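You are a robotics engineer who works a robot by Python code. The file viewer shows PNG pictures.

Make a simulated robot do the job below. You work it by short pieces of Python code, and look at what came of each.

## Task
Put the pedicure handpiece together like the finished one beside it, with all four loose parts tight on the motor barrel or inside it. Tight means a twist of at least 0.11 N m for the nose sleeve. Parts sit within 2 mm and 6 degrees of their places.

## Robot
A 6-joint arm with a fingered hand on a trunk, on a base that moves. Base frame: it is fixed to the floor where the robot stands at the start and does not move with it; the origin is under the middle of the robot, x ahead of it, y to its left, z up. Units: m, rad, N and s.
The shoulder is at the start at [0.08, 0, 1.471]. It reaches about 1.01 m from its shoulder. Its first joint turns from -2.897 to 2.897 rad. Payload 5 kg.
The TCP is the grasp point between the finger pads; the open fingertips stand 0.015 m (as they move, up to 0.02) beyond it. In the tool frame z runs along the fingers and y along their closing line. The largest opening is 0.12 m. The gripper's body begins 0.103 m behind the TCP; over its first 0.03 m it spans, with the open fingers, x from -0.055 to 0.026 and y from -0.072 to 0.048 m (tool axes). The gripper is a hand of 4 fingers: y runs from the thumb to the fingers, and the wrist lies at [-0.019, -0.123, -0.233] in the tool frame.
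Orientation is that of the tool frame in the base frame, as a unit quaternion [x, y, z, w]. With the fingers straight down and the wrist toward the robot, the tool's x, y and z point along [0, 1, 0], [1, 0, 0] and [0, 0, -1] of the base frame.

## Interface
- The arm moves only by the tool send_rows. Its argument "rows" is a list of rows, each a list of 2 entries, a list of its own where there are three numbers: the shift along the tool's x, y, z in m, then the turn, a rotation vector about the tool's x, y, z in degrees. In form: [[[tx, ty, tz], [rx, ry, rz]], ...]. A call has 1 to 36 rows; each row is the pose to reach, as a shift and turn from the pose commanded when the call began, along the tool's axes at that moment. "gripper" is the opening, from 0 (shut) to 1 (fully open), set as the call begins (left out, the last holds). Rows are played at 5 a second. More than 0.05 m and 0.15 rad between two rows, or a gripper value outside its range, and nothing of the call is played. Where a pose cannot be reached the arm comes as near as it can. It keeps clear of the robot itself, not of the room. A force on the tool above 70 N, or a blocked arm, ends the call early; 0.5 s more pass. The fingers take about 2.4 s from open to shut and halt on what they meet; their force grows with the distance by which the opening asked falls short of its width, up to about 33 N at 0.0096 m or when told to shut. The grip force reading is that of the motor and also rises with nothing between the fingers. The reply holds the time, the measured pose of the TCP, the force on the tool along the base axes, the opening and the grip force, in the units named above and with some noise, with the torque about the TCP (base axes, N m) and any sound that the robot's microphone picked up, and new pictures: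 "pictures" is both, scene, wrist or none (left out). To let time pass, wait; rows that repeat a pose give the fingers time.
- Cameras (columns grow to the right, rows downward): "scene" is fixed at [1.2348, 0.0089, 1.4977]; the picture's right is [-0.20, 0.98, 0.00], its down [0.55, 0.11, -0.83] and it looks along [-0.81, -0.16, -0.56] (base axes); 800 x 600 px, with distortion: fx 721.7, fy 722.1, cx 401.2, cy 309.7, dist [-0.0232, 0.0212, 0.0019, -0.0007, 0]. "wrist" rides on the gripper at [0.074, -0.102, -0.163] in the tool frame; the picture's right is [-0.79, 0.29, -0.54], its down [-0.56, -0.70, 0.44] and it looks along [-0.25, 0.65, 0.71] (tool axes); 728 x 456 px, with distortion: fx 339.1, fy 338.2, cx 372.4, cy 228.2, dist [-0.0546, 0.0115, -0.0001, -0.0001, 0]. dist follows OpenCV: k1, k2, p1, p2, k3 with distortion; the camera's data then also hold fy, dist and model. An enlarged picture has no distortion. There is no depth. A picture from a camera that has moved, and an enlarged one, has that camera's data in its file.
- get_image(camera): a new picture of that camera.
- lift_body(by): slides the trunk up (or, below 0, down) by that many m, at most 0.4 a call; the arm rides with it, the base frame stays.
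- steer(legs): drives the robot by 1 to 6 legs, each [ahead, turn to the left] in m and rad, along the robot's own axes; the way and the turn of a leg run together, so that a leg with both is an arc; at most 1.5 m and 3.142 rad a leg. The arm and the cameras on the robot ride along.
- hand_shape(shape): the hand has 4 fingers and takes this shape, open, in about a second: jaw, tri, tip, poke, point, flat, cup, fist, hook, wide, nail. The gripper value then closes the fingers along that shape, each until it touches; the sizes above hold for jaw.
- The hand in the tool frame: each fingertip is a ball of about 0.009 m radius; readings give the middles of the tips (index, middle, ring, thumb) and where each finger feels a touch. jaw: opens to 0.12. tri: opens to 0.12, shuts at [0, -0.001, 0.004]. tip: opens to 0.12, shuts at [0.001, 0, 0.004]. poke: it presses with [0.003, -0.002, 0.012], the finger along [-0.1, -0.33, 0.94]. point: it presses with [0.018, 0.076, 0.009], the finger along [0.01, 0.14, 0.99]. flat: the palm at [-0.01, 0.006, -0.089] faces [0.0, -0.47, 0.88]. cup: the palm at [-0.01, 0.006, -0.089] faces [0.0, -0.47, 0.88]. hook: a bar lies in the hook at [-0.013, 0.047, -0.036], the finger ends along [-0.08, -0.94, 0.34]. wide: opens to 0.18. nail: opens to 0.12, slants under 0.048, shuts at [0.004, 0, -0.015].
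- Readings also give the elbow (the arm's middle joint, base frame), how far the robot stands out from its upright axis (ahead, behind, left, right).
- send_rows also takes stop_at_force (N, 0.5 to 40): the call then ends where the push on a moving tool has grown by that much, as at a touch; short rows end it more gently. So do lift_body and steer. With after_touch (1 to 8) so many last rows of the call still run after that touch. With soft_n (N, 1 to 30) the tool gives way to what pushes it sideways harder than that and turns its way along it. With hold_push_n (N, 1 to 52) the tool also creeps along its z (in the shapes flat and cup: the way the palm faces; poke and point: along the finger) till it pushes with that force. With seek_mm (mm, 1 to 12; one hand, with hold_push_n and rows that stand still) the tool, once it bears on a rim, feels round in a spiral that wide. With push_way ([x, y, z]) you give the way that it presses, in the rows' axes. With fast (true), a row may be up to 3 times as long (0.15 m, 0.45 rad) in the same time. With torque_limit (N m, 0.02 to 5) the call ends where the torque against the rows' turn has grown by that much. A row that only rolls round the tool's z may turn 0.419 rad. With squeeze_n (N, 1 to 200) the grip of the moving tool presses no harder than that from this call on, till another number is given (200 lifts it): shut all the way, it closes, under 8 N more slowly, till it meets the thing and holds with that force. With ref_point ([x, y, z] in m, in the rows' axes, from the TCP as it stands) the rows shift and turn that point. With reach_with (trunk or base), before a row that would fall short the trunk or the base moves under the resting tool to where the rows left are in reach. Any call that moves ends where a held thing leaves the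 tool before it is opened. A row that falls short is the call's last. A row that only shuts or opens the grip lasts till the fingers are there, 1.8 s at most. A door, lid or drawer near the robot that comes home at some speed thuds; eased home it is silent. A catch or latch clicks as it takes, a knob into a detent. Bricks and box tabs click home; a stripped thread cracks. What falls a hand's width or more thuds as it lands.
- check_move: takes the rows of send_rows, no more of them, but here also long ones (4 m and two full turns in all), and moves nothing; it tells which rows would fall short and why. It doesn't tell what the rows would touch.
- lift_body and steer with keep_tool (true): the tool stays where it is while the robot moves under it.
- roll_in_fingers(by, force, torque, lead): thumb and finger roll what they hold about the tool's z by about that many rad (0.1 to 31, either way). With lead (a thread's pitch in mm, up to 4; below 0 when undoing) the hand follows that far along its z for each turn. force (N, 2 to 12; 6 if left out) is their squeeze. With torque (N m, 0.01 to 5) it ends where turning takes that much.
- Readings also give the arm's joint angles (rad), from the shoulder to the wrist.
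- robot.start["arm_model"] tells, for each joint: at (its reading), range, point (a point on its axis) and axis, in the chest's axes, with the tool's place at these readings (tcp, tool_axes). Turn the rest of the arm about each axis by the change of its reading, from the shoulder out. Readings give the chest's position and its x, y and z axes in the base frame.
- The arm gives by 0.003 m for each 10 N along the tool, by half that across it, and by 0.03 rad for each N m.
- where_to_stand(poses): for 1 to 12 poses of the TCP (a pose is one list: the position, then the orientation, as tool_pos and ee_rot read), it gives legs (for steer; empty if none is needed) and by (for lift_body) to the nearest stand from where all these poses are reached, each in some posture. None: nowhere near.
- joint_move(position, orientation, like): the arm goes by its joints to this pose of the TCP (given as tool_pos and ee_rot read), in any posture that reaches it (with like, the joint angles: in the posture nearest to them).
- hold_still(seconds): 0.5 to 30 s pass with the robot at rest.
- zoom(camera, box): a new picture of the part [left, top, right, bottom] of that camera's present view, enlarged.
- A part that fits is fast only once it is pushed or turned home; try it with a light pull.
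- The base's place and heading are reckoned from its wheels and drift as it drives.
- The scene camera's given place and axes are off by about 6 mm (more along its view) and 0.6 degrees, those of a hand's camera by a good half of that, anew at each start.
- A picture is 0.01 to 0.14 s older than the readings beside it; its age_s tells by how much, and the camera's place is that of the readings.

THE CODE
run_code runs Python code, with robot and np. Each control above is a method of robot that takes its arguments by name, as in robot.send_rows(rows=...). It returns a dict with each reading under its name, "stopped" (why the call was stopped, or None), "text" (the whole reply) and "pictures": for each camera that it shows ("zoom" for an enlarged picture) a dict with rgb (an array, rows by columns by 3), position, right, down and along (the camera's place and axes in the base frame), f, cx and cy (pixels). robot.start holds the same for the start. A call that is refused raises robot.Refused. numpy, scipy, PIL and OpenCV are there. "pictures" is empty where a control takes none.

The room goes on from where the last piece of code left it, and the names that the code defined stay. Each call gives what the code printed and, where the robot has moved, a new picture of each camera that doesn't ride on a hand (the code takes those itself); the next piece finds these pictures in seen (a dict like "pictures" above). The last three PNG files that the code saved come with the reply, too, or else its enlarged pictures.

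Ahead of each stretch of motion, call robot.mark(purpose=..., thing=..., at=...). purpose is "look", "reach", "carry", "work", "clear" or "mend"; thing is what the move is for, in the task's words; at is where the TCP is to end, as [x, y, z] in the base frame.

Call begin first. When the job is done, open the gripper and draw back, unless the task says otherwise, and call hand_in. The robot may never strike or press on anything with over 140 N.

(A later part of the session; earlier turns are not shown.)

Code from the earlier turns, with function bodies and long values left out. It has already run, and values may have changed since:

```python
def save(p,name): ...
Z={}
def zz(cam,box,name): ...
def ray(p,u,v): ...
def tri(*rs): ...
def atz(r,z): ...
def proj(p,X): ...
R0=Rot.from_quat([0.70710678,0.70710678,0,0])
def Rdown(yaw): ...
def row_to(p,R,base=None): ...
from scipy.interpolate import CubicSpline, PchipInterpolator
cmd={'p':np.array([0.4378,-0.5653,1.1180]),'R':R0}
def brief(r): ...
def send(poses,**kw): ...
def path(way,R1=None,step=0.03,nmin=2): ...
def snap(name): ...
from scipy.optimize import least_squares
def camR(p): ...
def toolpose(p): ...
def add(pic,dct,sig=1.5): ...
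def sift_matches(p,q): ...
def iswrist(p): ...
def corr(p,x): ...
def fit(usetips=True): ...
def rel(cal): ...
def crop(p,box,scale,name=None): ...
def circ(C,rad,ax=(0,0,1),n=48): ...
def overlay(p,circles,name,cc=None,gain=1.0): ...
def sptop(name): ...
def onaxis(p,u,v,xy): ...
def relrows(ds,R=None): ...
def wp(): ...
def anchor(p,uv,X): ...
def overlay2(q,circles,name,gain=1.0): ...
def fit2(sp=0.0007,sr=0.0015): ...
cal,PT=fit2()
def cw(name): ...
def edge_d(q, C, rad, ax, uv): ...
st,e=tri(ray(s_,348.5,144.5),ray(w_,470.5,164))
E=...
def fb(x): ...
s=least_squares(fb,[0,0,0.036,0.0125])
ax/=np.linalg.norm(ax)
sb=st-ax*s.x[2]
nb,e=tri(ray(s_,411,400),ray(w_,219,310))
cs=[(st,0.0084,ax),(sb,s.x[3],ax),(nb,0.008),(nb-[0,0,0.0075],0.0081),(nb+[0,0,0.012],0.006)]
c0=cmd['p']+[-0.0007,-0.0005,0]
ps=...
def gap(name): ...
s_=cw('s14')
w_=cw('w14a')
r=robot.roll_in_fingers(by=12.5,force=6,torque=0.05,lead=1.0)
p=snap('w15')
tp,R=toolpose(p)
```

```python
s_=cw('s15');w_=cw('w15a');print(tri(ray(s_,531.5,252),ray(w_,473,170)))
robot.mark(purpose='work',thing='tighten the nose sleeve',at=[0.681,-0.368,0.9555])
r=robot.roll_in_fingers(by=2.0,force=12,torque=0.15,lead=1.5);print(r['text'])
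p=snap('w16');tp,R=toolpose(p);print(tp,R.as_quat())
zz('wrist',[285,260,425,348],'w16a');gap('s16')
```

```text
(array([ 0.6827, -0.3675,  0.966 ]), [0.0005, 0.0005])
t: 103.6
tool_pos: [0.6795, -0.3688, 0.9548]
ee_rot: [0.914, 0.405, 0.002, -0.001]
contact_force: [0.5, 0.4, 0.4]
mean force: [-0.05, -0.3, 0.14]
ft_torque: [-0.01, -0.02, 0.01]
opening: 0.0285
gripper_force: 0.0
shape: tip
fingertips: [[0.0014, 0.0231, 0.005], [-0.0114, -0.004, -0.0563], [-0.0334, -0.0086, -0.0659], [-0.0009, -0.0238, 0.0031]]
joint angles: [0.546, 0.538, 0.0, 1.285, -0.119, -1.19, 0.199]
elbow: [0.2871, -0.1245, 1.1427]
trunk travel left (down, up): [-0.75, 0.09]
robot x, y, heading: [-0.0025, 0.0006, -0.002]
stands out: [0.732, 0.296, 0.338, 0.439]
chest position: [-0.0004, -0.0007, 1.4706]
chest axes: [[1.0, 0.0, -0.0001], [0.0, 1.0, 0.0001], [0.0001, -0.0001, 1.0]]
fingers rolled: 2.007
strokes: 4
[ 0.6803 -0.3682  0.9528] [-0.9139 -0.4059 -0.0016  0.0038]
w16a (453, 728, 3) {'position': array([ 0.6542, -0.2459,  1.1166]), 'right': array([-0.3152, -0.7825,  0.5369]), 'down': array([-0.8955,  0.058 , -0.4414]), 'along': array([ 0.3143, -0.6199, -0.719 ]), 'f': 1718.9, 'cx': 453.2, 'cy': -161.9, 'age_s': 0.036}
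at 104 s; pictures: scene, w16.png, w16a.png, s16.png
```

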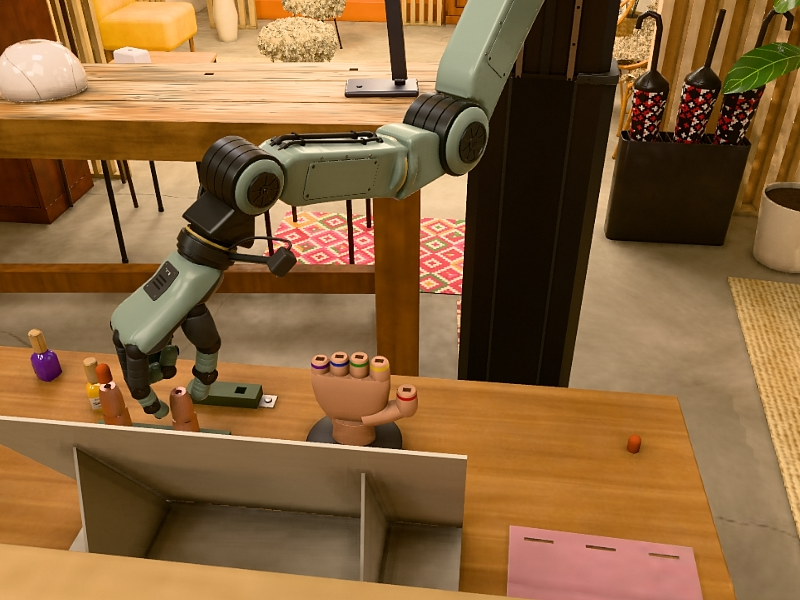

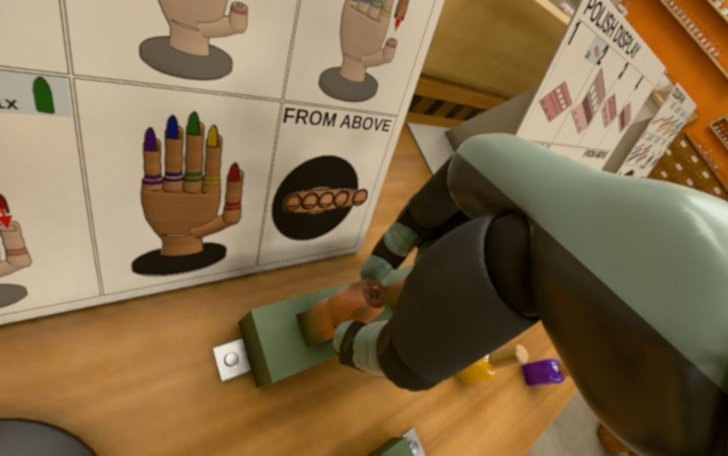

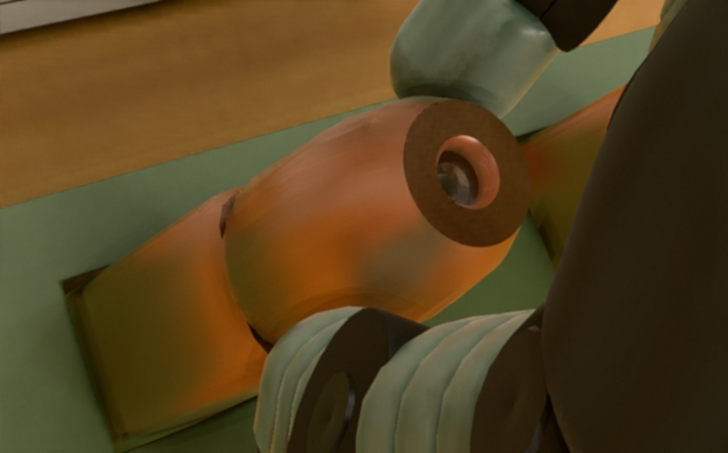

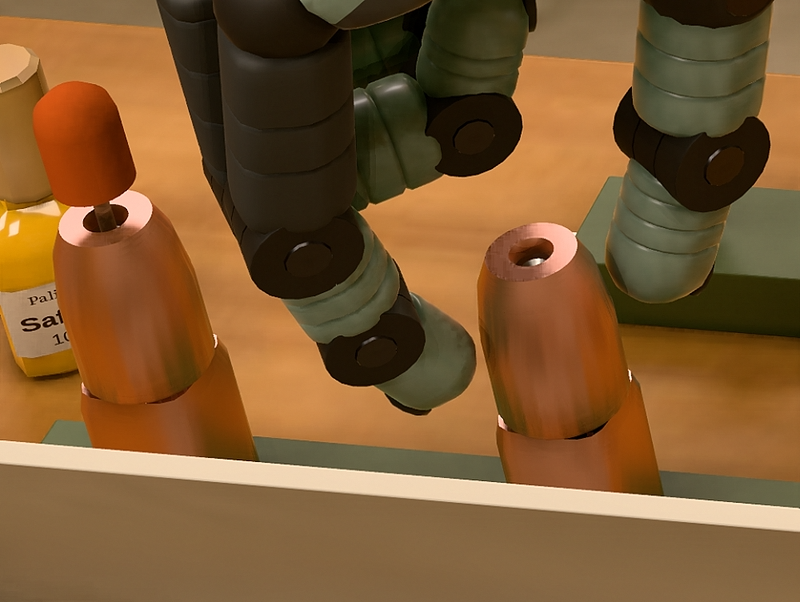

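```python
s_=cw('s16');w_=cw('w16a');st,e=tri(ray(s_,531,252),ray(w_,466,173));print(st,e,R.inv().apply(st-tp))
print((R*R0.inv()).as_euler('zyx',degrees=True))
print({k:v for k,v in r.items() if k not in('text','pictures')})
```

```text
[ 0.6814 -0.3676  0.964 ] [0.0006, 0.0006] [ 0.0013  0.0004 -0.0113]
[-42.1063   0.0154   0.4747]
{'stopped': None, 't': 103.6, 'tool_pos': [0.6795, -0.3688, 0.9548], 'ee_rot': [0.914, 0.405, 0.002, -0.001], 'contact_force': [0.5, 0.4, 0.4], 'mean force': [-0.05, -0.3, 0.14], 'ft_torque': [-0.01, -0.02, 0.01], 'opening': 0.0285, 'gripper_force': 0.0, 'shape': 'tip', 'fingertips': [[0.0014, 0.0231, 0.005], [-0.0114, -0.004, -0.0563], [-0.0334, -0.0086, -0.0659], [-0.0009, -0.0238, 0.0031]], 'joint angles': [0.546, 0.538, 0.0, 1.285, -0.119, -1.19, 0.199], 'elbow': [0.2871, -0.1245, 1.1427], 'trunk travel left (down, up)': [-0.75, 0.09], 'robot x, y, heading': [-0.0025, 0.0006, -0.002], 'stands out': [0.732, 0.296, 0.338, 0.439], 'chest position': [-0.0004, -0.0007, 1.4706], 'chest axes': [[1.0, 0.0, -0.0001], [0.0, 1.0, 0.0001], [0.0001, -0.0001, 1.0]], 'fingers rolled': 2.007, 'strokes': 4}
at 104 s; pictures: none, as the robot has not moved
```

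```python
cmd['p']=np.array([0.6805,-0.3683,0.9540]);cmd['R']=Rdown(-42.1)
r=send(path([[0.6812,-0.3686,0.9485]],Rdown(-14)),gripper=0.3);brief(r)
p=wp();tp,R=toolpose(p);print(tp,(R*R0.inv()).as_euler('zyx',degrees=True),R.inv().apply(np.array([0.6817,-0.3675,0.945])-tp))
r=send([(cmd['p'],cmd['R'])]*7,gripper=0.0,squeeze_n=25);print(r['text'])
p=snap('w17');tp,R=toolpose(p);print(tp,(R*R0.inv()).as_euler('zyx',degrees=True))
zz('wrist',[285,260,425,348],'w17a');gap('s17')
```

```text
{'t': 105.3, 'stopped': None, 'tool_pos': [0.6808, -0.3701, 0.9496], 'ee_rot': [0.79, 0.614, 0.0, -0.002], 'contact_force': [-0.7, 0.2, 0.5], 'ft_torque': [-0.02, 0.0, 0.01], 'opening': 0.0348, 'gripper_force': 0.0, 'fingertips': [[0.0004, 0.0271, 0.0051], [-0.0115, -0.0043, -0.0539], [-0.0334, -0.0086, -0.0659], [-0.0006, -0.0283, 0.003]]}
[ 0.6824 -0.3693  0.949 ] [-14.2726   0.2562   0.1781] [ 0.0016 -0.0011  0.004 ]
t: 107.7
tool_pos: [0.6809, -0.3706, 0.9493]
ee_rot: [0.79, 0.614, 0.0, -0.001]
contact_force: [0.7, -2.7, 0.4]
mean force: [0.54, -1.08, 0.14]
ft_torque: [-0.03, -0.05, -0.1]
opening: 0.0186
gripper_force: 24.5
shape: tip
fingertips: [[0.0041, 0.016, 0.0052], [-0.0111, -0.0018, -0.0691], [-0.0329, -0.0055, -0.0782], [0.0005, -0.0188, 0.0031]]
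touch: [[0.0047, 0.0106, 0.0052], -, -, [0.001, -0.0127, 0.0023]]
joint angles: [0.644, 0.581, 0.0, 1.192, 0.253, -1.18, -0.419]
elbow: [0.2849, -0.1525, 1.152]
joints allow a turn about the tool's z of: [1.745, -0.873]
trunk travel left (down, up): [-0.75, 0.09]
robot x, y, heading: [-0.0025, 0.0006, -0.002]
stands out: [0.733, 0.296, 0.338, 0.434]
chest position: [-0.0004, -0.001, 1.4706]
chest axes: [[1.0, 0.0, -0.0001], [0.0, 1.0, 0.0004], [0.0001, -0.0004, 1.0]]
[ 0.6821 -0.3692  0.949 ] [-14.2786   0.0356   0.228 ]
w17a (453, 728, 3) {'position': array([ 0.6014, -0.2727,  1.1122]), 'right': array([ 0.0846, -0.8375,  0.5399]), 'down': array([-0.8174, -0.3682, -0.443 ]), 'along': array([ 0.5698, -0.4038, -0.7157]), 'f': 1718.9, 'cx': 453.2, 'cy': -161.9, 'age_s': 0.044}
at 108 s; pictures: scene, w17.png, w17a.png, s17.png
```

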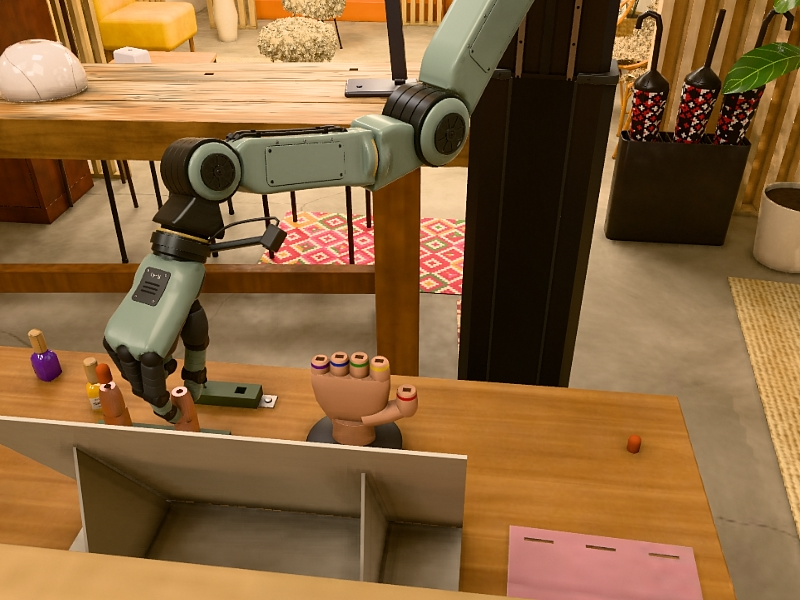

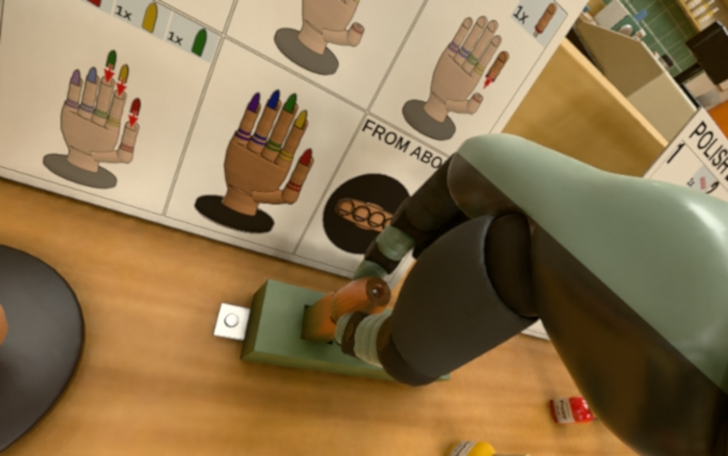

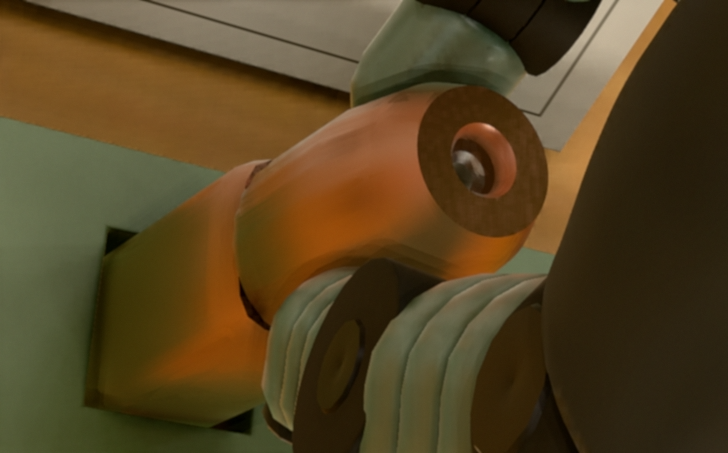

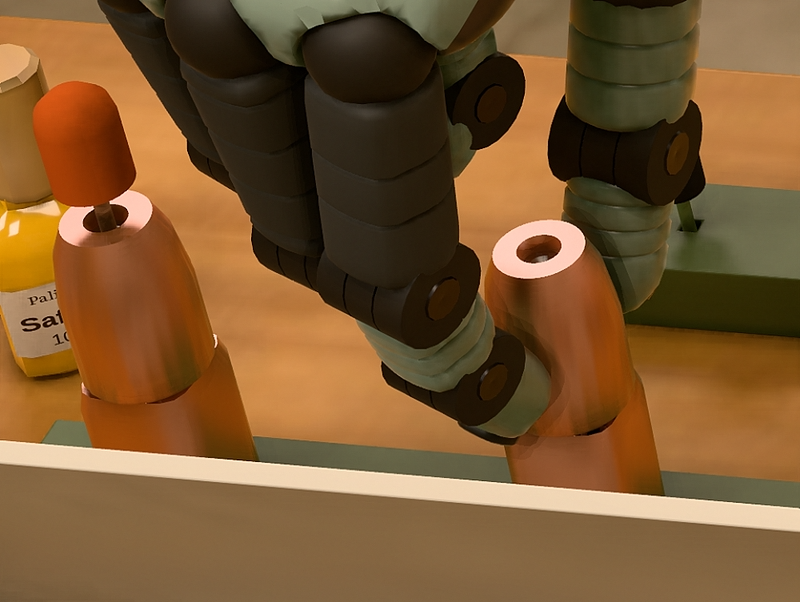

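```python
def turn(deg,step=1.2,lim=None,hold=3):
    n=int(np.ceil(abs(deg)/step))
    rows=[[[0,0,0],[0,0,deg*(i+1)/n]] for i in range(n)]+[[[0,0,0],[0,0,deg]]]*hold
    kw={'torque_limit':lim} if lim else {}
    r=robot.send_rows(rows=rows,ref_point=[0.002,-0.001,0],**kw);print(r['text'])
    p=wp();tp,R=toolpose(p);print(tp,(R*R0.inv()).as_euler('zyx',degrees=True));return r
r=turn(20,lim=0.23);gap('s18')
```

```text
t: 113.3
tool_pos: [0.6801, -0.3702, 0.949]
ee_rot: [0.88, 0.475, 0.003, -0.001]
contact_force: [-0.5, -1.5, 0.0]
ft_torque: [0.01, -0.06, 0.25]
opening: 0.0182
gripper_force: 25.2
shape: tip
fingertips: [[0.0057, 0.0163, 0.0046], [-0.0111, -0.0018, -0.0691], [-0.0329, -0.0055, -0.0782], [0.0021, -0.0184, 0.0025]]
touch: [[0.0037, 0.0109, 0.0045], -, -, [0.0028, -0.0133, 0.0029]]
joint angles: [0.583, 0.539, 0.0, 1.264, 0.007, -1.154, 0.0]
elbow: [0.283, -0.1339, 1.1415]
joints allow a turn about the tool's z of: [1.396, -1.222]
trunk travel left (down, up): [-0.75, 0.09]
robot x, y, heading: [-0.0025, 0.0006, -0.002]
stands out: [0.732, 0.296, 0.338, 0.441]
chest position: [-0.0006, -0.001, 1.4706]
chest axes: [[1.0, 0.0001, 0.0001], [-0.0001, 1.0, 0.0003], [-0.0001, -0.0003, 1.0]]
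stopped in row 18: the torque grew by the amount asked; the commanded pose is now the measured one
[ 0.6812 -0.3704  0.9489] [-33.1874  -0.3419   0.2815]
at 113 s; pictures: scene, s18.png
```

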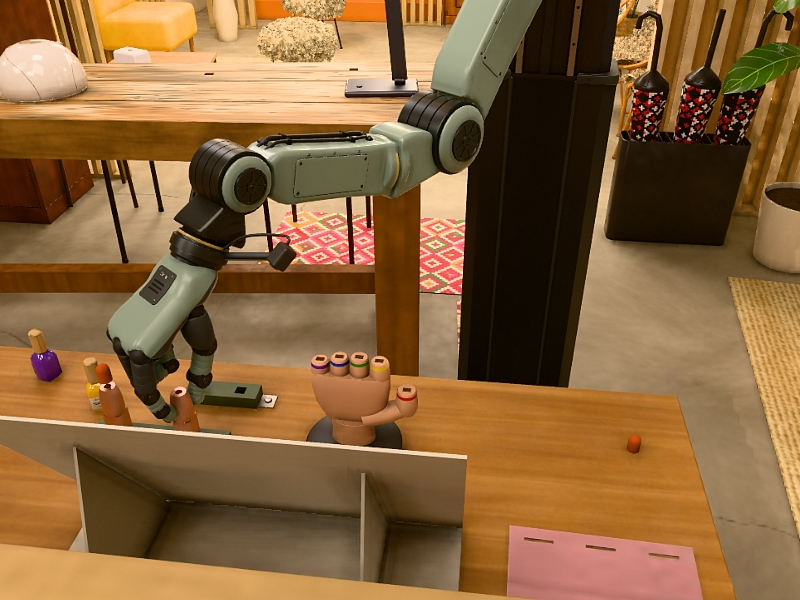

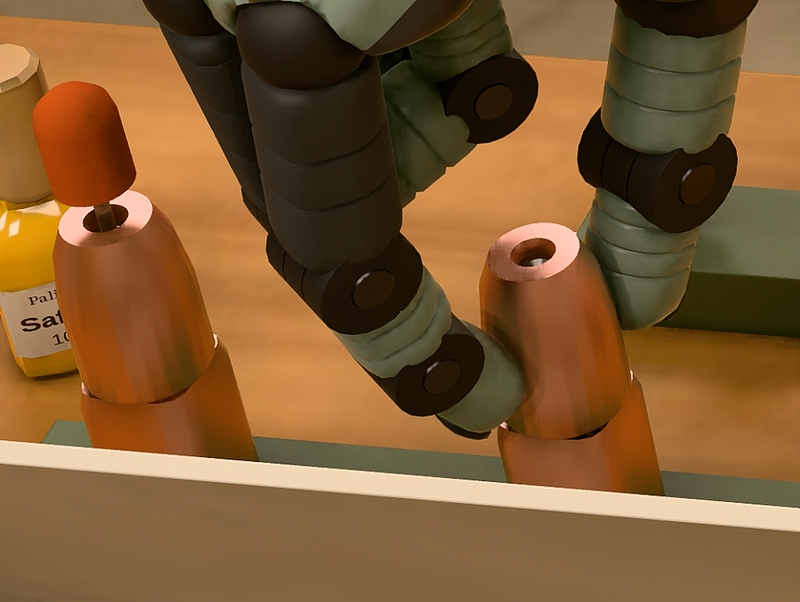

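```python
robot.mark(purpose='clear',thing='nose sleeve',at=[0.675,-0.371,0.995])
r=robot.send_rows(rows=[[[0,0,0],[0,0,0]]],gripper=0.28);print(r['text'])
p=wp();tp,R=toolpose(p);print(tp,(R*R0.inv()).as_euler('zyx',degrees=True))
cmd['p']=tp;cmd['R']=R
assert r['opening']>0.028
robot.mark(purpose='reach',thing='mandrel (black bit)',at=[0.5655,-0.4055,0.892])
c0=tp.copy()
ps=path([c0+[0,0,0.02],c0+[-0.006,0,0.04],[0.63,-0.380,0.995],[0.58,-0.400,0.96],[0.5655,-0.4055,0.925]],Rdown(-25),step=0.026)
print([np.round(p[0],3).tolist() for p in ps])
r=send(ps);brief(r)
p=snap('w19');tp,R=toolpose(p);print(tp,(R*R0.inv()).as_euler('zyx',degrees=True))
zz('wrist',[295,245,435,333],'w19a');zz('scene',[130,325,263,425],'s19')
```

```text
t: 114.8
tool_pos: [0.68, -0.3685, 0.949]
ee_rot: [0.882, 0.471, 0.004, -0.002]
contact_force: [-0.1, 0.4, 0.6]
mean force: [-0.12, -0.55, 0.3]
ft_torque: [-0.01, -0.02, 0.01]
opening: 0.0364
gripper_force: 0.1
shape: tip
fingertips: [[0.0006, 0.0258, 0.0046], [-0.0114, -0.0048, -0.0557], [-0.033, -0.0082, -0.0657], [0.0009, -0.0277, 0.0037]]
joint angles: [0.579, 0.538, 0.0, 1.265, 0.0, -1.157, 0.01]
elbow: [0.283, -0.1339, 1.1415]
joints allow a turn about the tool's z of: [1.396, -1.222]
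trunk travel left (down, up): [-0.75, 0.09]
robot x, y, heading: [-0.0025, 0.0006, -0.002]
stands out: [0.736, 0.296, 0.338, 0.44]
chest position: [-0.0004, -0.0007, 1.4706]
chest axes: [[1.0, 0.0, -0.0001], [0.0, 1.0, 0.0001], [0.0001, -0.0001, 1.0]]
[ 0.6823 -0.3701  0.9485] [-33.7274  -0.321    0.3558]
[[0.682, -0.37, 0.952], [0.682, -0.37, 0.963], [0.681, -0.37, 0.98], [0.671, -0.371, 0.991], [0.648, -0.375, 0.994], [0.624, -0.382, 0.994], [0.603, -0.39, 0.984], [0.586, -0.397, 0.968], [0.576, -0.402, 0.954], [0.57, -0.404, 0.939], [0.566, -0.405, 0.929], [0.566, -0.406, 0.925]]
{'t': 117.5, 'stopped': None, 'tool_pos': [0.5621, -0.4065, 0.9264], 'ee_rot': [0.844, 0.537, 0.0, -0.001], 'contact_force': [0.3, 0.6, 0.5], 'ft_torque': [0.01, 0.0, 0.0], 'opening': 0.0336, 'gripper_force': 0.0, 'fingertips': [[0.0006, 0.0258, 0.0046], [-0.0114, -0.0048, -0.0557], [-0.033, -0.0082, -0.0657], [0.0002, -0.0273, 0.0039]]}
[ 0.564  -0.4053  0.9262] [-25.0647  -0.0809   0.2532]
w19a (453, 728, 3) {'position': array([ 0.5025, -0.2955,  1.0894]), 'right': array([-0.0743, -0.8387,  0.5395]), 'down': array([-0.8713, -0.2085, -0.4442]), 'along': array([ 0.4851, -0.503 , -0.7153]), 'f': 1727.2, 'cx': 402.0, 'cy': -86.1, 'age_s': 0.049}
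s19 (602, 800, 3) {'position': array([1.2348, 0.0089, 1.4977]), 'right': array([-0.1977,  0.9803,  0.    ]), 'down': array([ 0.548 ,  0.1105, -0.8291]), 'along': array([-0.8128, -0.1639, -0.559 ]), 'f': 4325.1, 'cx': 1628.4, 'cy': -89.8, 'age_s': 0.022}
at 118 s; pictures: scene, w19.png, w19a.png, s19.png
```

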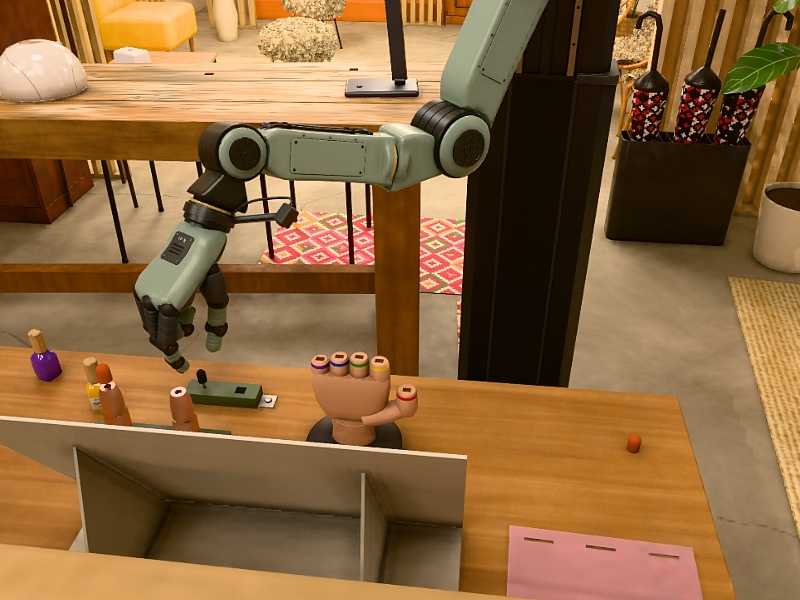

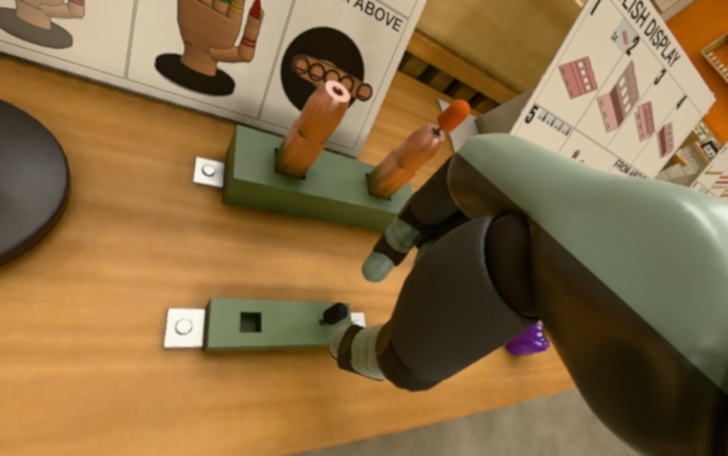

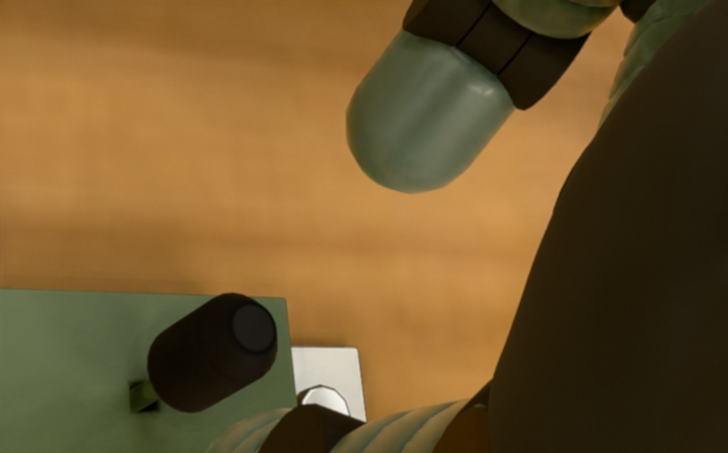

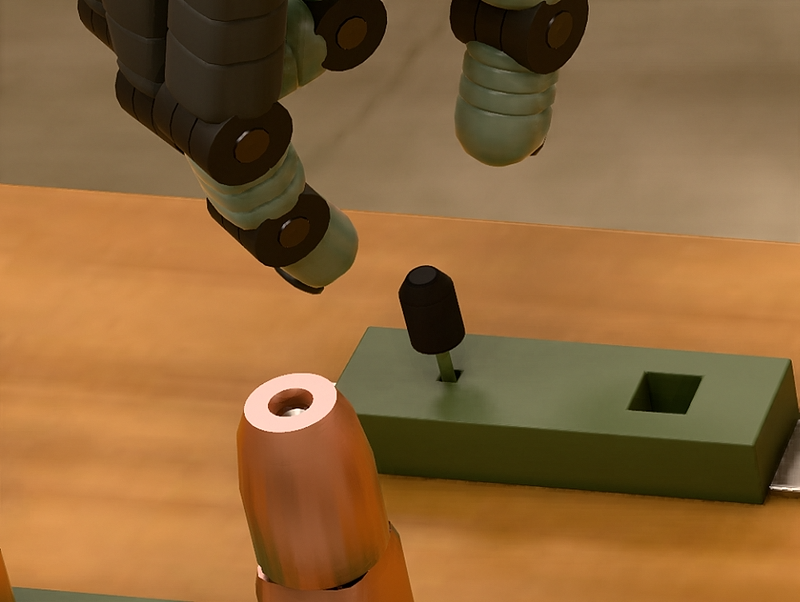

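```python
s_=cw('s19');w_=cw('w19a');ft=np.array(r['fingertips'])
mt,e=tri(ray(s_,422,275),ray(w_,254,328));print('mandrel top',mt,e)
print('index',R.inv().apply(tri(ray(s_,318,245),ray(w_,414,125))[0]-tp),ft[0])
ms,e=tri(ray(s_,449,376),ray(w_,142,398));print('shank at block',ms,e)
cs=[(mt,0.0032),(mt-[0,0,0.004],0.0057),(mt-[0,0,0.0175],0.0057),(mt-[0,0,0.030],0.0015)]
overlay2(crop(s_,[370,250,500,400],5),cs,'o1',2);overlay2(crop(w_,[110,270,300,430],5),cs,'o2',2)
zz('wrist',[290,60,490,185],'w19b')
```

```text
mandrel top [ 0.5667 -0.4048  0.8984] [0.0, 0.0]
index [0.0007 0.0256 0.0045] [0.0006 0.0258 0.0046]
shank at block [ 0.5652 -0.4039  0.8681] [0.0003, 0.0003]
w19b (453, 728, 3) {'position': array([ 0.5025, -0.2955,  1.0894]), 'right': array([-0.0743, -0.8387,  0.5395]), 'down': array([-0.8713, -0.2085, -0.4442]), 'along': array([ 0.4851, -0.503 , -0.7153]), 'f': 1196.2, 'cx': 300.2, 'cy': 606.3, 'age_s': 0.049}
at 118 s; pictures: o1.png, o2.png, w19b.png
```

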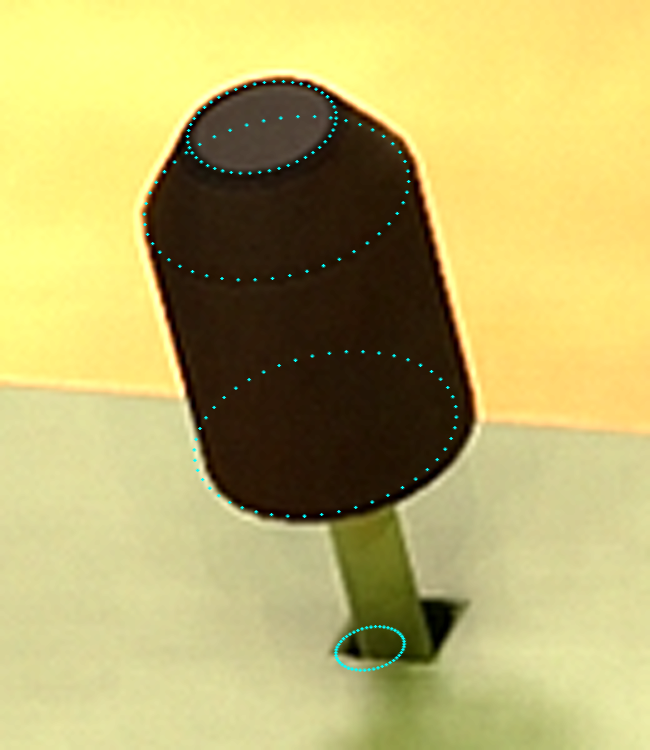

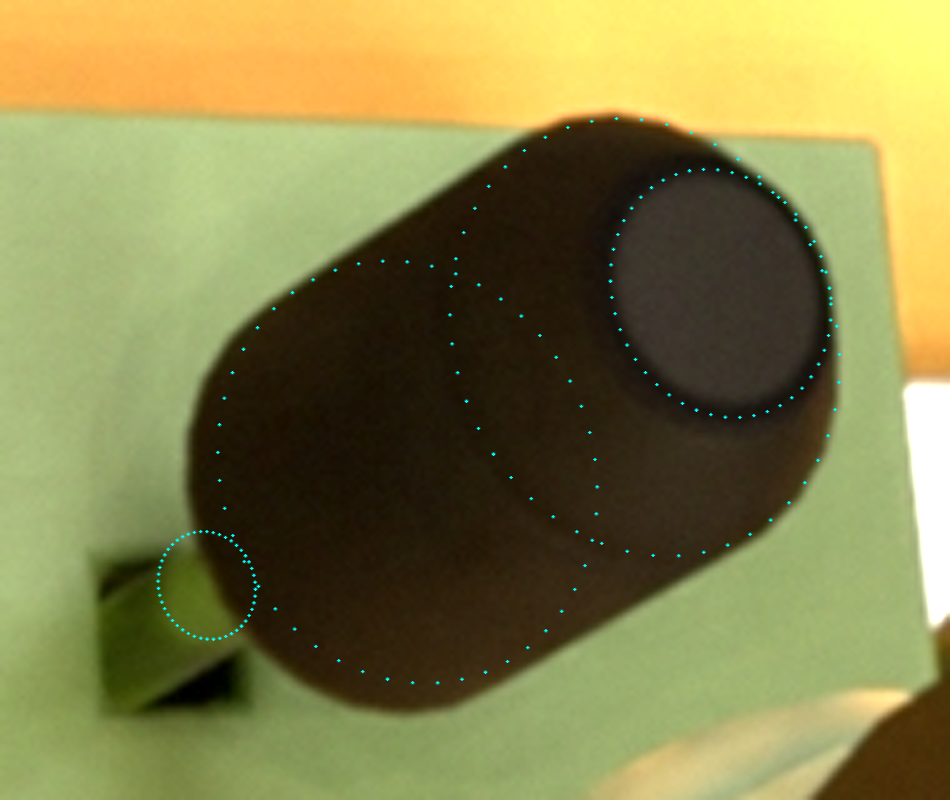

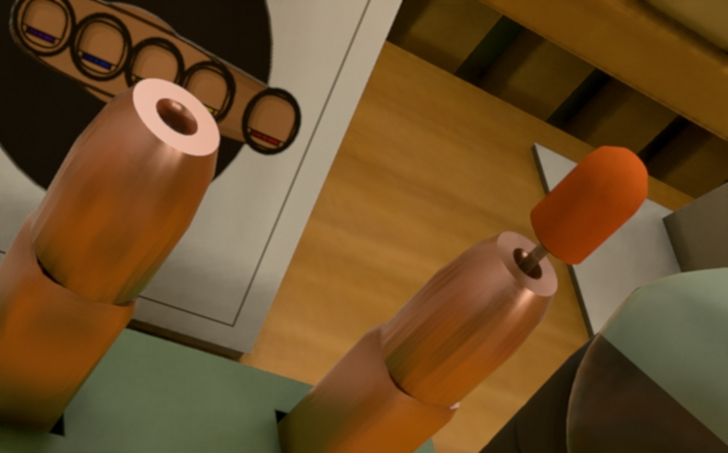

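```python
tgt=np.array([0.5665,-0.4063,0.8915])+(cmd['p']-tp)*0.7
r=send(path([tgt+[0,0,0.015],tgt],step=0.014),gripper=0.19);brief(r)
p=snap('w20');tp,R=toolpose(p);print(tp,(R*R0.inv()).as_euler('zyx',degrees=True))
zz('wrist',[295,245,435,333],'w20a');zz('scene',[130,325,263,425],'s20')
print('expected head in tool',R.inv().apply(np.array([0.5662,-0.4045,0.8875])-tp),'top px',proj(cw('w20a'),mt))
```

```text
{'t': 118.8, 'stopped': None, 'tool_pos': [0.5659, -0.4057, 0.8918], 'ee_rot': [0.844, 0.537, 0.0, -0.001], 'contact_force': [0.8, 1.0, -0.5], 'ft_torque': [-0.04, 0.01, 0.03], 'opening': 0.0227, 'gripper_force': 0.0, 'fingertips': [[0.0018, 0.0154, 0.0035], [-0.0108, -0.0037, -0.0571], [-0.0333, -0.0089, -0.0667], [0.0004, -0.0154, 0.002]]}
[ 0.5671 -0.4054  0.8916] [-25.09     0.0228   0.0655]
w20a (453, 728, 3) {'position': array([ 0.506 , -0.2952,  1.0547]), 'right': array([-0.074 , -0.8368,  0.5425]), 'down': array([-0.872 , -0.2096, -0.4422]), 'along': array([ 0.4838, -0.5059, -0.7142]), 'f': 1727.2, 'cx': 402.0, 'cy': -86.1, 'age_s': 0.047}
s20 (602, 800, 3) {'position': array([1.2348, 0.0089, 1.4977]), 'right': array([-0.1977,  0.9803,  0.    ]), 'down': array([ 0.548 ,  0.1105, -0.8291]), 'along': array([-0.8128, -0.1639, -0.559 ]), 'f': 4325.1, 'cx': 1628.4, 'cy': -89.8, 'age_s': 0.054}
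expected head in tool [ 0.0004 -0.0012  0.0042] top px [399.3302 272.4497]
at 119 s; pictures: scene, w20.png, w20a.png, s20.png
```

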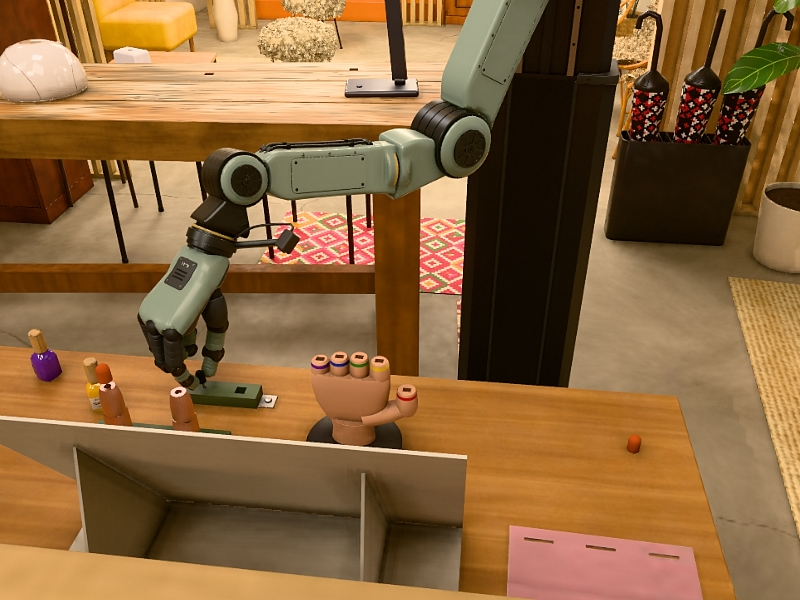

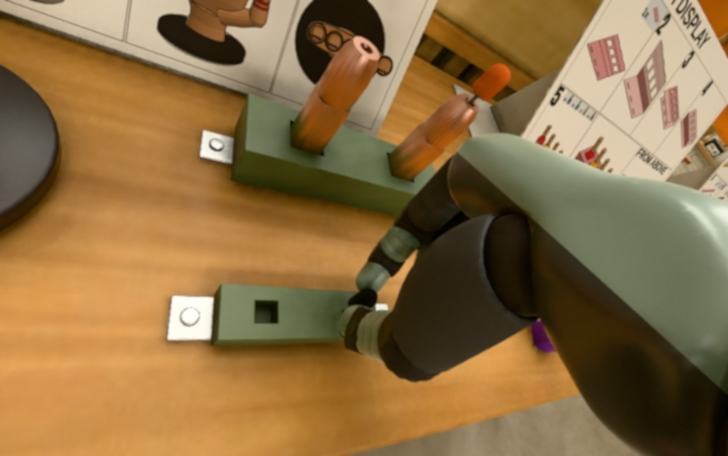

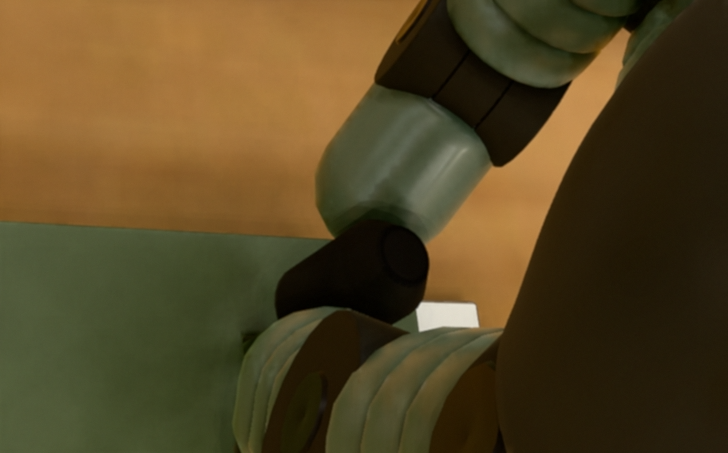

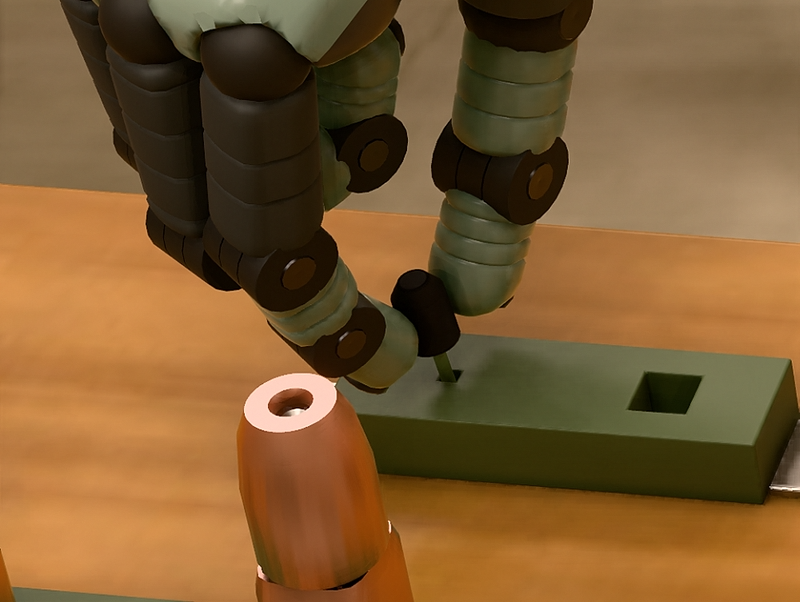

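```python
print(r['text'])
s_=cw('s20');w_=cw('w20a')
mt,e=tri(ray(s_,413,279),ray(w_,404,255));print('mandrel top',mt,e,R.inv().apply(mt-tp))
print('shank in tool',R.inv().apply(ms-tp))
print('index',R.inv().apply(tri(ray(s_,379,346),ray(w_,383,183))[0]-tp))
```

```text
t: 118.8
tool_pos: [0.5659, -0.4057, 0.8918]
ee_rot: [0.844, 0.537, 0.0, -0.001]
contact_force: [0.8, 1.0, -0.5]
ft_torque: [-0.04, 0.01, 0.03]
opening: 0.0227
gripper_force: 0.0
shape: tip
fingertips: [[0.0018, 0.0154, 0.0035], [-0.0108, -0.0037, -0.0571], [-0.0333, -0.0089, -0.0667], [0.0004, -0.0154, 0.002]]
joint angles: [0.794, 0.363, 0.0, 1.382, 0.232, -1.141, -0.386]
elbow: [0.2045, -0.128, 1.1037]
joints allow a turn about the tool's z of: [2.094, -1.222]
trunk travel left (down, up): [-0.75, 0.09]
robot x, y, heading: [-0.0025, 0.0006, -0.002]
stands out: [0.618, 0.296, 0.338, 0.475]
chest position: [-0.0005, -0.0005, 1.4706]
chest axes: [[1.0, 0.0, 0.0], [0.0, 1.0, 0.0], [0.0, 0.0, 1.0]]
mandrel top [ 0.5688 -0.4057  0.8987] [0.0002, 0.0002] [ 0.0005  0.0017 -0.007 ]
shank in tool [ 0.0005 -0.0023  0.0236]
index [0.0021 0.0147 0.0024]
at 119 s; pictures: none, as the robot has not moved
```

```python
t=cmd['p']+cmd['R'].apply([-0.0005,-0.0012,0.0])
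r=send([(t,cmd['R'])]*6,gripper=0.0,squeeze_n=7); print(r['text'])
p=snap('w21');tp,R=toolpose(p);print(tp,(R*R0.inv()).as_euler('zyx',degrees=True))
zz('wrist',[295,245,435,333],'w21a');zz('scene',[130,325,263,425],'s21')
```

```text
t: 120.6
tool_pos: [0.5642, -0.4068, 0.8919]
ee_rot: [0.844, 0.536, 0.0, -0.001]
contact_force: [0.0, 0.0, 0.7]
mean force: [-0.07, -0.21, 0.11]
ft_torque: [-0.03, 0.01, -0.01]
opening: 0.0058
gripper_force: 7.0
shape: tip
fingertips: [[0.0029, 0.0122, 0.0044], [-0.0117, -0.0043, -0.0652], [-0.0331, -0.0075, -0.0737], [0.0001, -0.0144, 0.0027]]
touch: [[0.003, 0.0052, 0.0051], -, -, [0.0016, -0.0058, 0.0031]]
joint angles: [0.794, 0.36, 0.0, 1.388, 0.232, -1.143, -0.386]
elbow: [0.2059, -0.1294, 1.1045]
joints allow a turn about the tool's z of: [2.094, -1.222]
trunk travel left (down, up): [-0.75, 0.09]
robot x, y, heading: [-0.0025, 0.0006, -0.002]
stands out: [0.618, 0.296, 0.338, 0.475]
chest position: [-0.0004, -0.0007, 1.4706]
chest axes: [[1.0, 0.0, -0.0001], [0.0, 1.0, 0.0002], [0.0001, -0.0002, 1.0]]
[ 0.5659 -0.4067  0.8917] [-25.2305  -0.0641   0.1681]
w21a (453, 728, 3) {'position': array([ 0.5048, -0.2965,  1.0548]), 'right': array([-0.0766, -0.8377,  0.5407]), 'down': array([-0.872 , -0.2067, -0.4436]), 'along': array([ 0.4834, -0.5055, -0.7147]), 'f': 1727.2, 'cx': 402.0, 'cy': -86.1, 'age_s': 0.044}
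s21 (602, 800, 3) {'position': array([1.2348, 0.0089, 1.4977]), 'right': array([-0.1977,  0.9803,  0.    ]), 'down': array([ 0.548 ,  0.1105, -0.8291]), 'along': array([-0.8128, -0.1639, -0.559 ]), 'f': 4325.1, 'cx': 1628.4, 'cy': -89.8, 'age_s': 0.051}
at 121 s; pictures: scene, w21.png, w21a.png, s21.png
```

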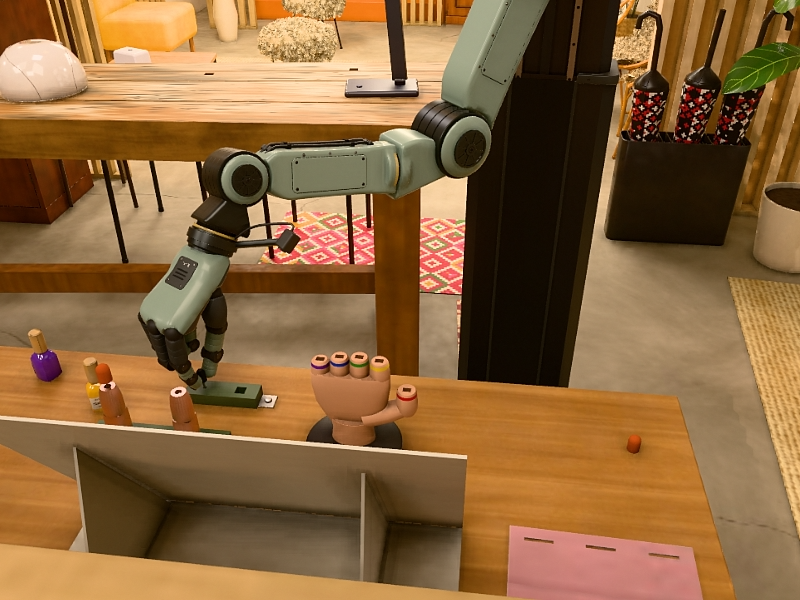

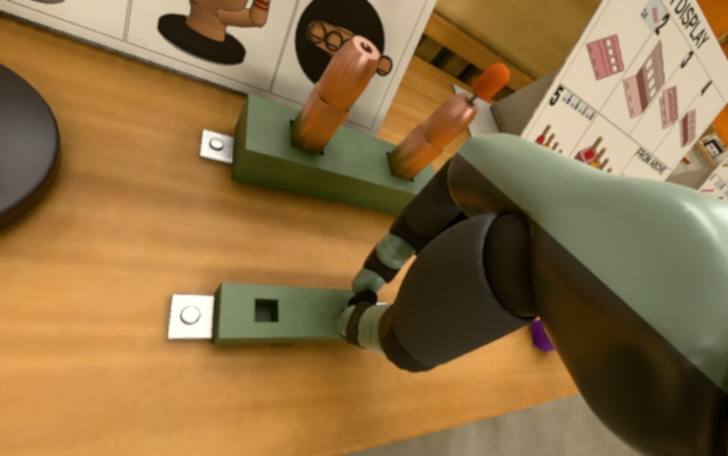

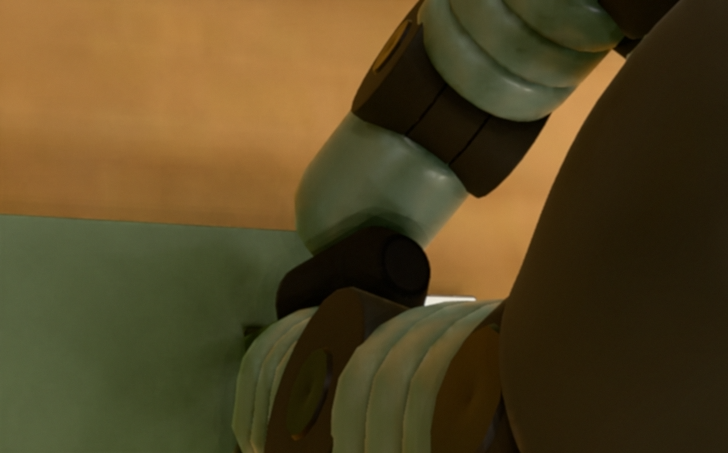

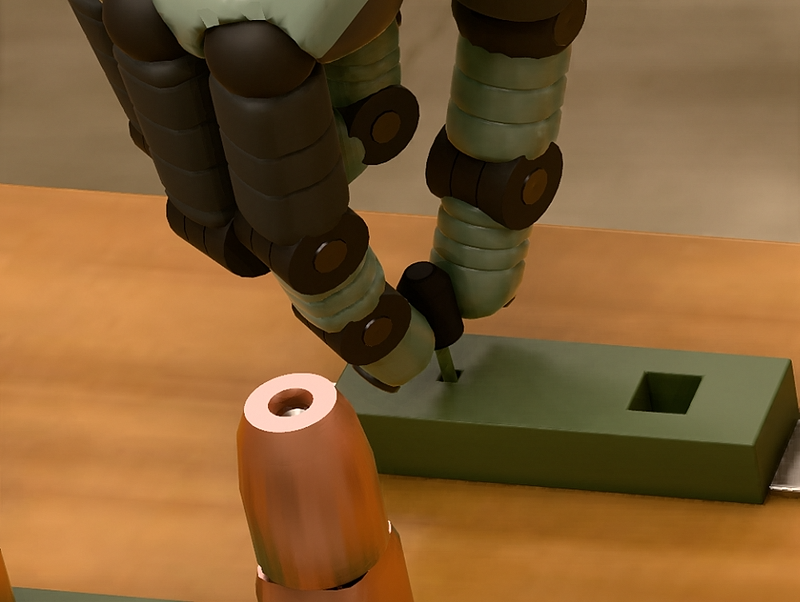

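```python
robot.mark(purpose='carry',thing='mandrel (black bit) into the spindle',at=[0.6825,-0.3685,0.99])
c0=cmd['p'].copy()
ps=[(c0+np.array([0.04*dz,-0.02*dz,dz]),cmd['R']) for dz in(0.002,0.006,0.012,0.020,0.030)]
pts=np.array([ps[-1][0],c0+[0.010,0.002,0.07],[0.605,-0.392,1.005],[0.655,-0.376,1.02],[0.6835,-0.3690,1.013]])
s=np.r_[0,np.cumsum(np.linalg.norm(np.diff(pts,axis=0),axis=1))];f=PchipInterpolator(s/s[-1],pts)
ts=np.cumsum([12,15,18,20,20,20,20,20,18,15,12,8,5,2]);ts=ts/ts[-1]
ps+=[(f(t),cmd['R']) for t in ts]
r=send(ps,squeeze_n=10); print(r['text'])
p=snap('w22');tp,R=toolpose(p);print(tp,(R*R0.inv()).as_euler('zyx',degrees=True))
zz('wrist',[280,265,400,340],'w22a')
zz('scene',[110,320,243,420],'s22')
```

```text
t: 124.9
tool_pos: [0.6824, -0.3676, 1.014]
ee_rot: [0.844, 0.536, 0.0, -0.001]
contact_force: [1.0, -0.4, 0.1]
ft_torque: [0.03, 0.02, 0.0]
opening: 0.0043
gripper_force: 9.6
shape: tip
fingertips: [[0.0021, 0.0105, 0.0048], [-0.0122, -0.0027, -0.069], [-0.0327, -0.0051, -0.0782], [0.0003, -0.0146, 0.004]]
touch: [[0.0002, 0.0058, 0.0047], -, -, [0.0003, -0.0067, 0.0034]]
joint angles: [0.604, 0.588, 0.0, 1.375, 0.101, -1.326, -0.157]
elbow: [0.2928, -0.1484, 1.1523]
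joints allow a turn about the tool's z of: [1.745, -1.222]
trunk travel left (down, up): [-0.75, 0.09]
robot x, y, heading: [-0.0025, 0.0006, -0.002]
stands out: [0.736, 0.296, 0.338, 0.436]
chest position: [-0.0004, -0.0007, 1.4706]
chest axes: [[1.0, 0.0, -0.0001], [0.0, 1.0, 0.0001], [0.0001, -0.0001, 1.0]]
[ 0.6814 -0.3665  1.0138] [-25.1218   0.014    0.1403]
w22a (453, 728, 3) {'position': array([ 0.6203, -0.2563,  1.1769]), 'right': array([-0.0742, -0.8376,  0.5413]), 'down': array([-0.8723, -0.2085, -0.4424]), 'along': array([ 0.4834, -0.5049, -0.7151]), 'f': 2014.1, 'cx': 558.4, 'cy': -219.3, 'age_s': 0.038}
s22 (602, 800, 3) {'position': array([1.2348, 0.0089, 1.4977]), 'right': array([-0.1977,  0.9803,  0.    ]), 'down': array([ 0.548 ,  0.1105, -0.8291]), 'along': array([-0.8128, -0.1639, -0.559 ]), 'f': 4319.8, 'cx': 1747.1, 'cy': -59.4, 'age_s': 0.045}
at 125 s; pictures: scene, w22.png, w22a.png, s22.png
```

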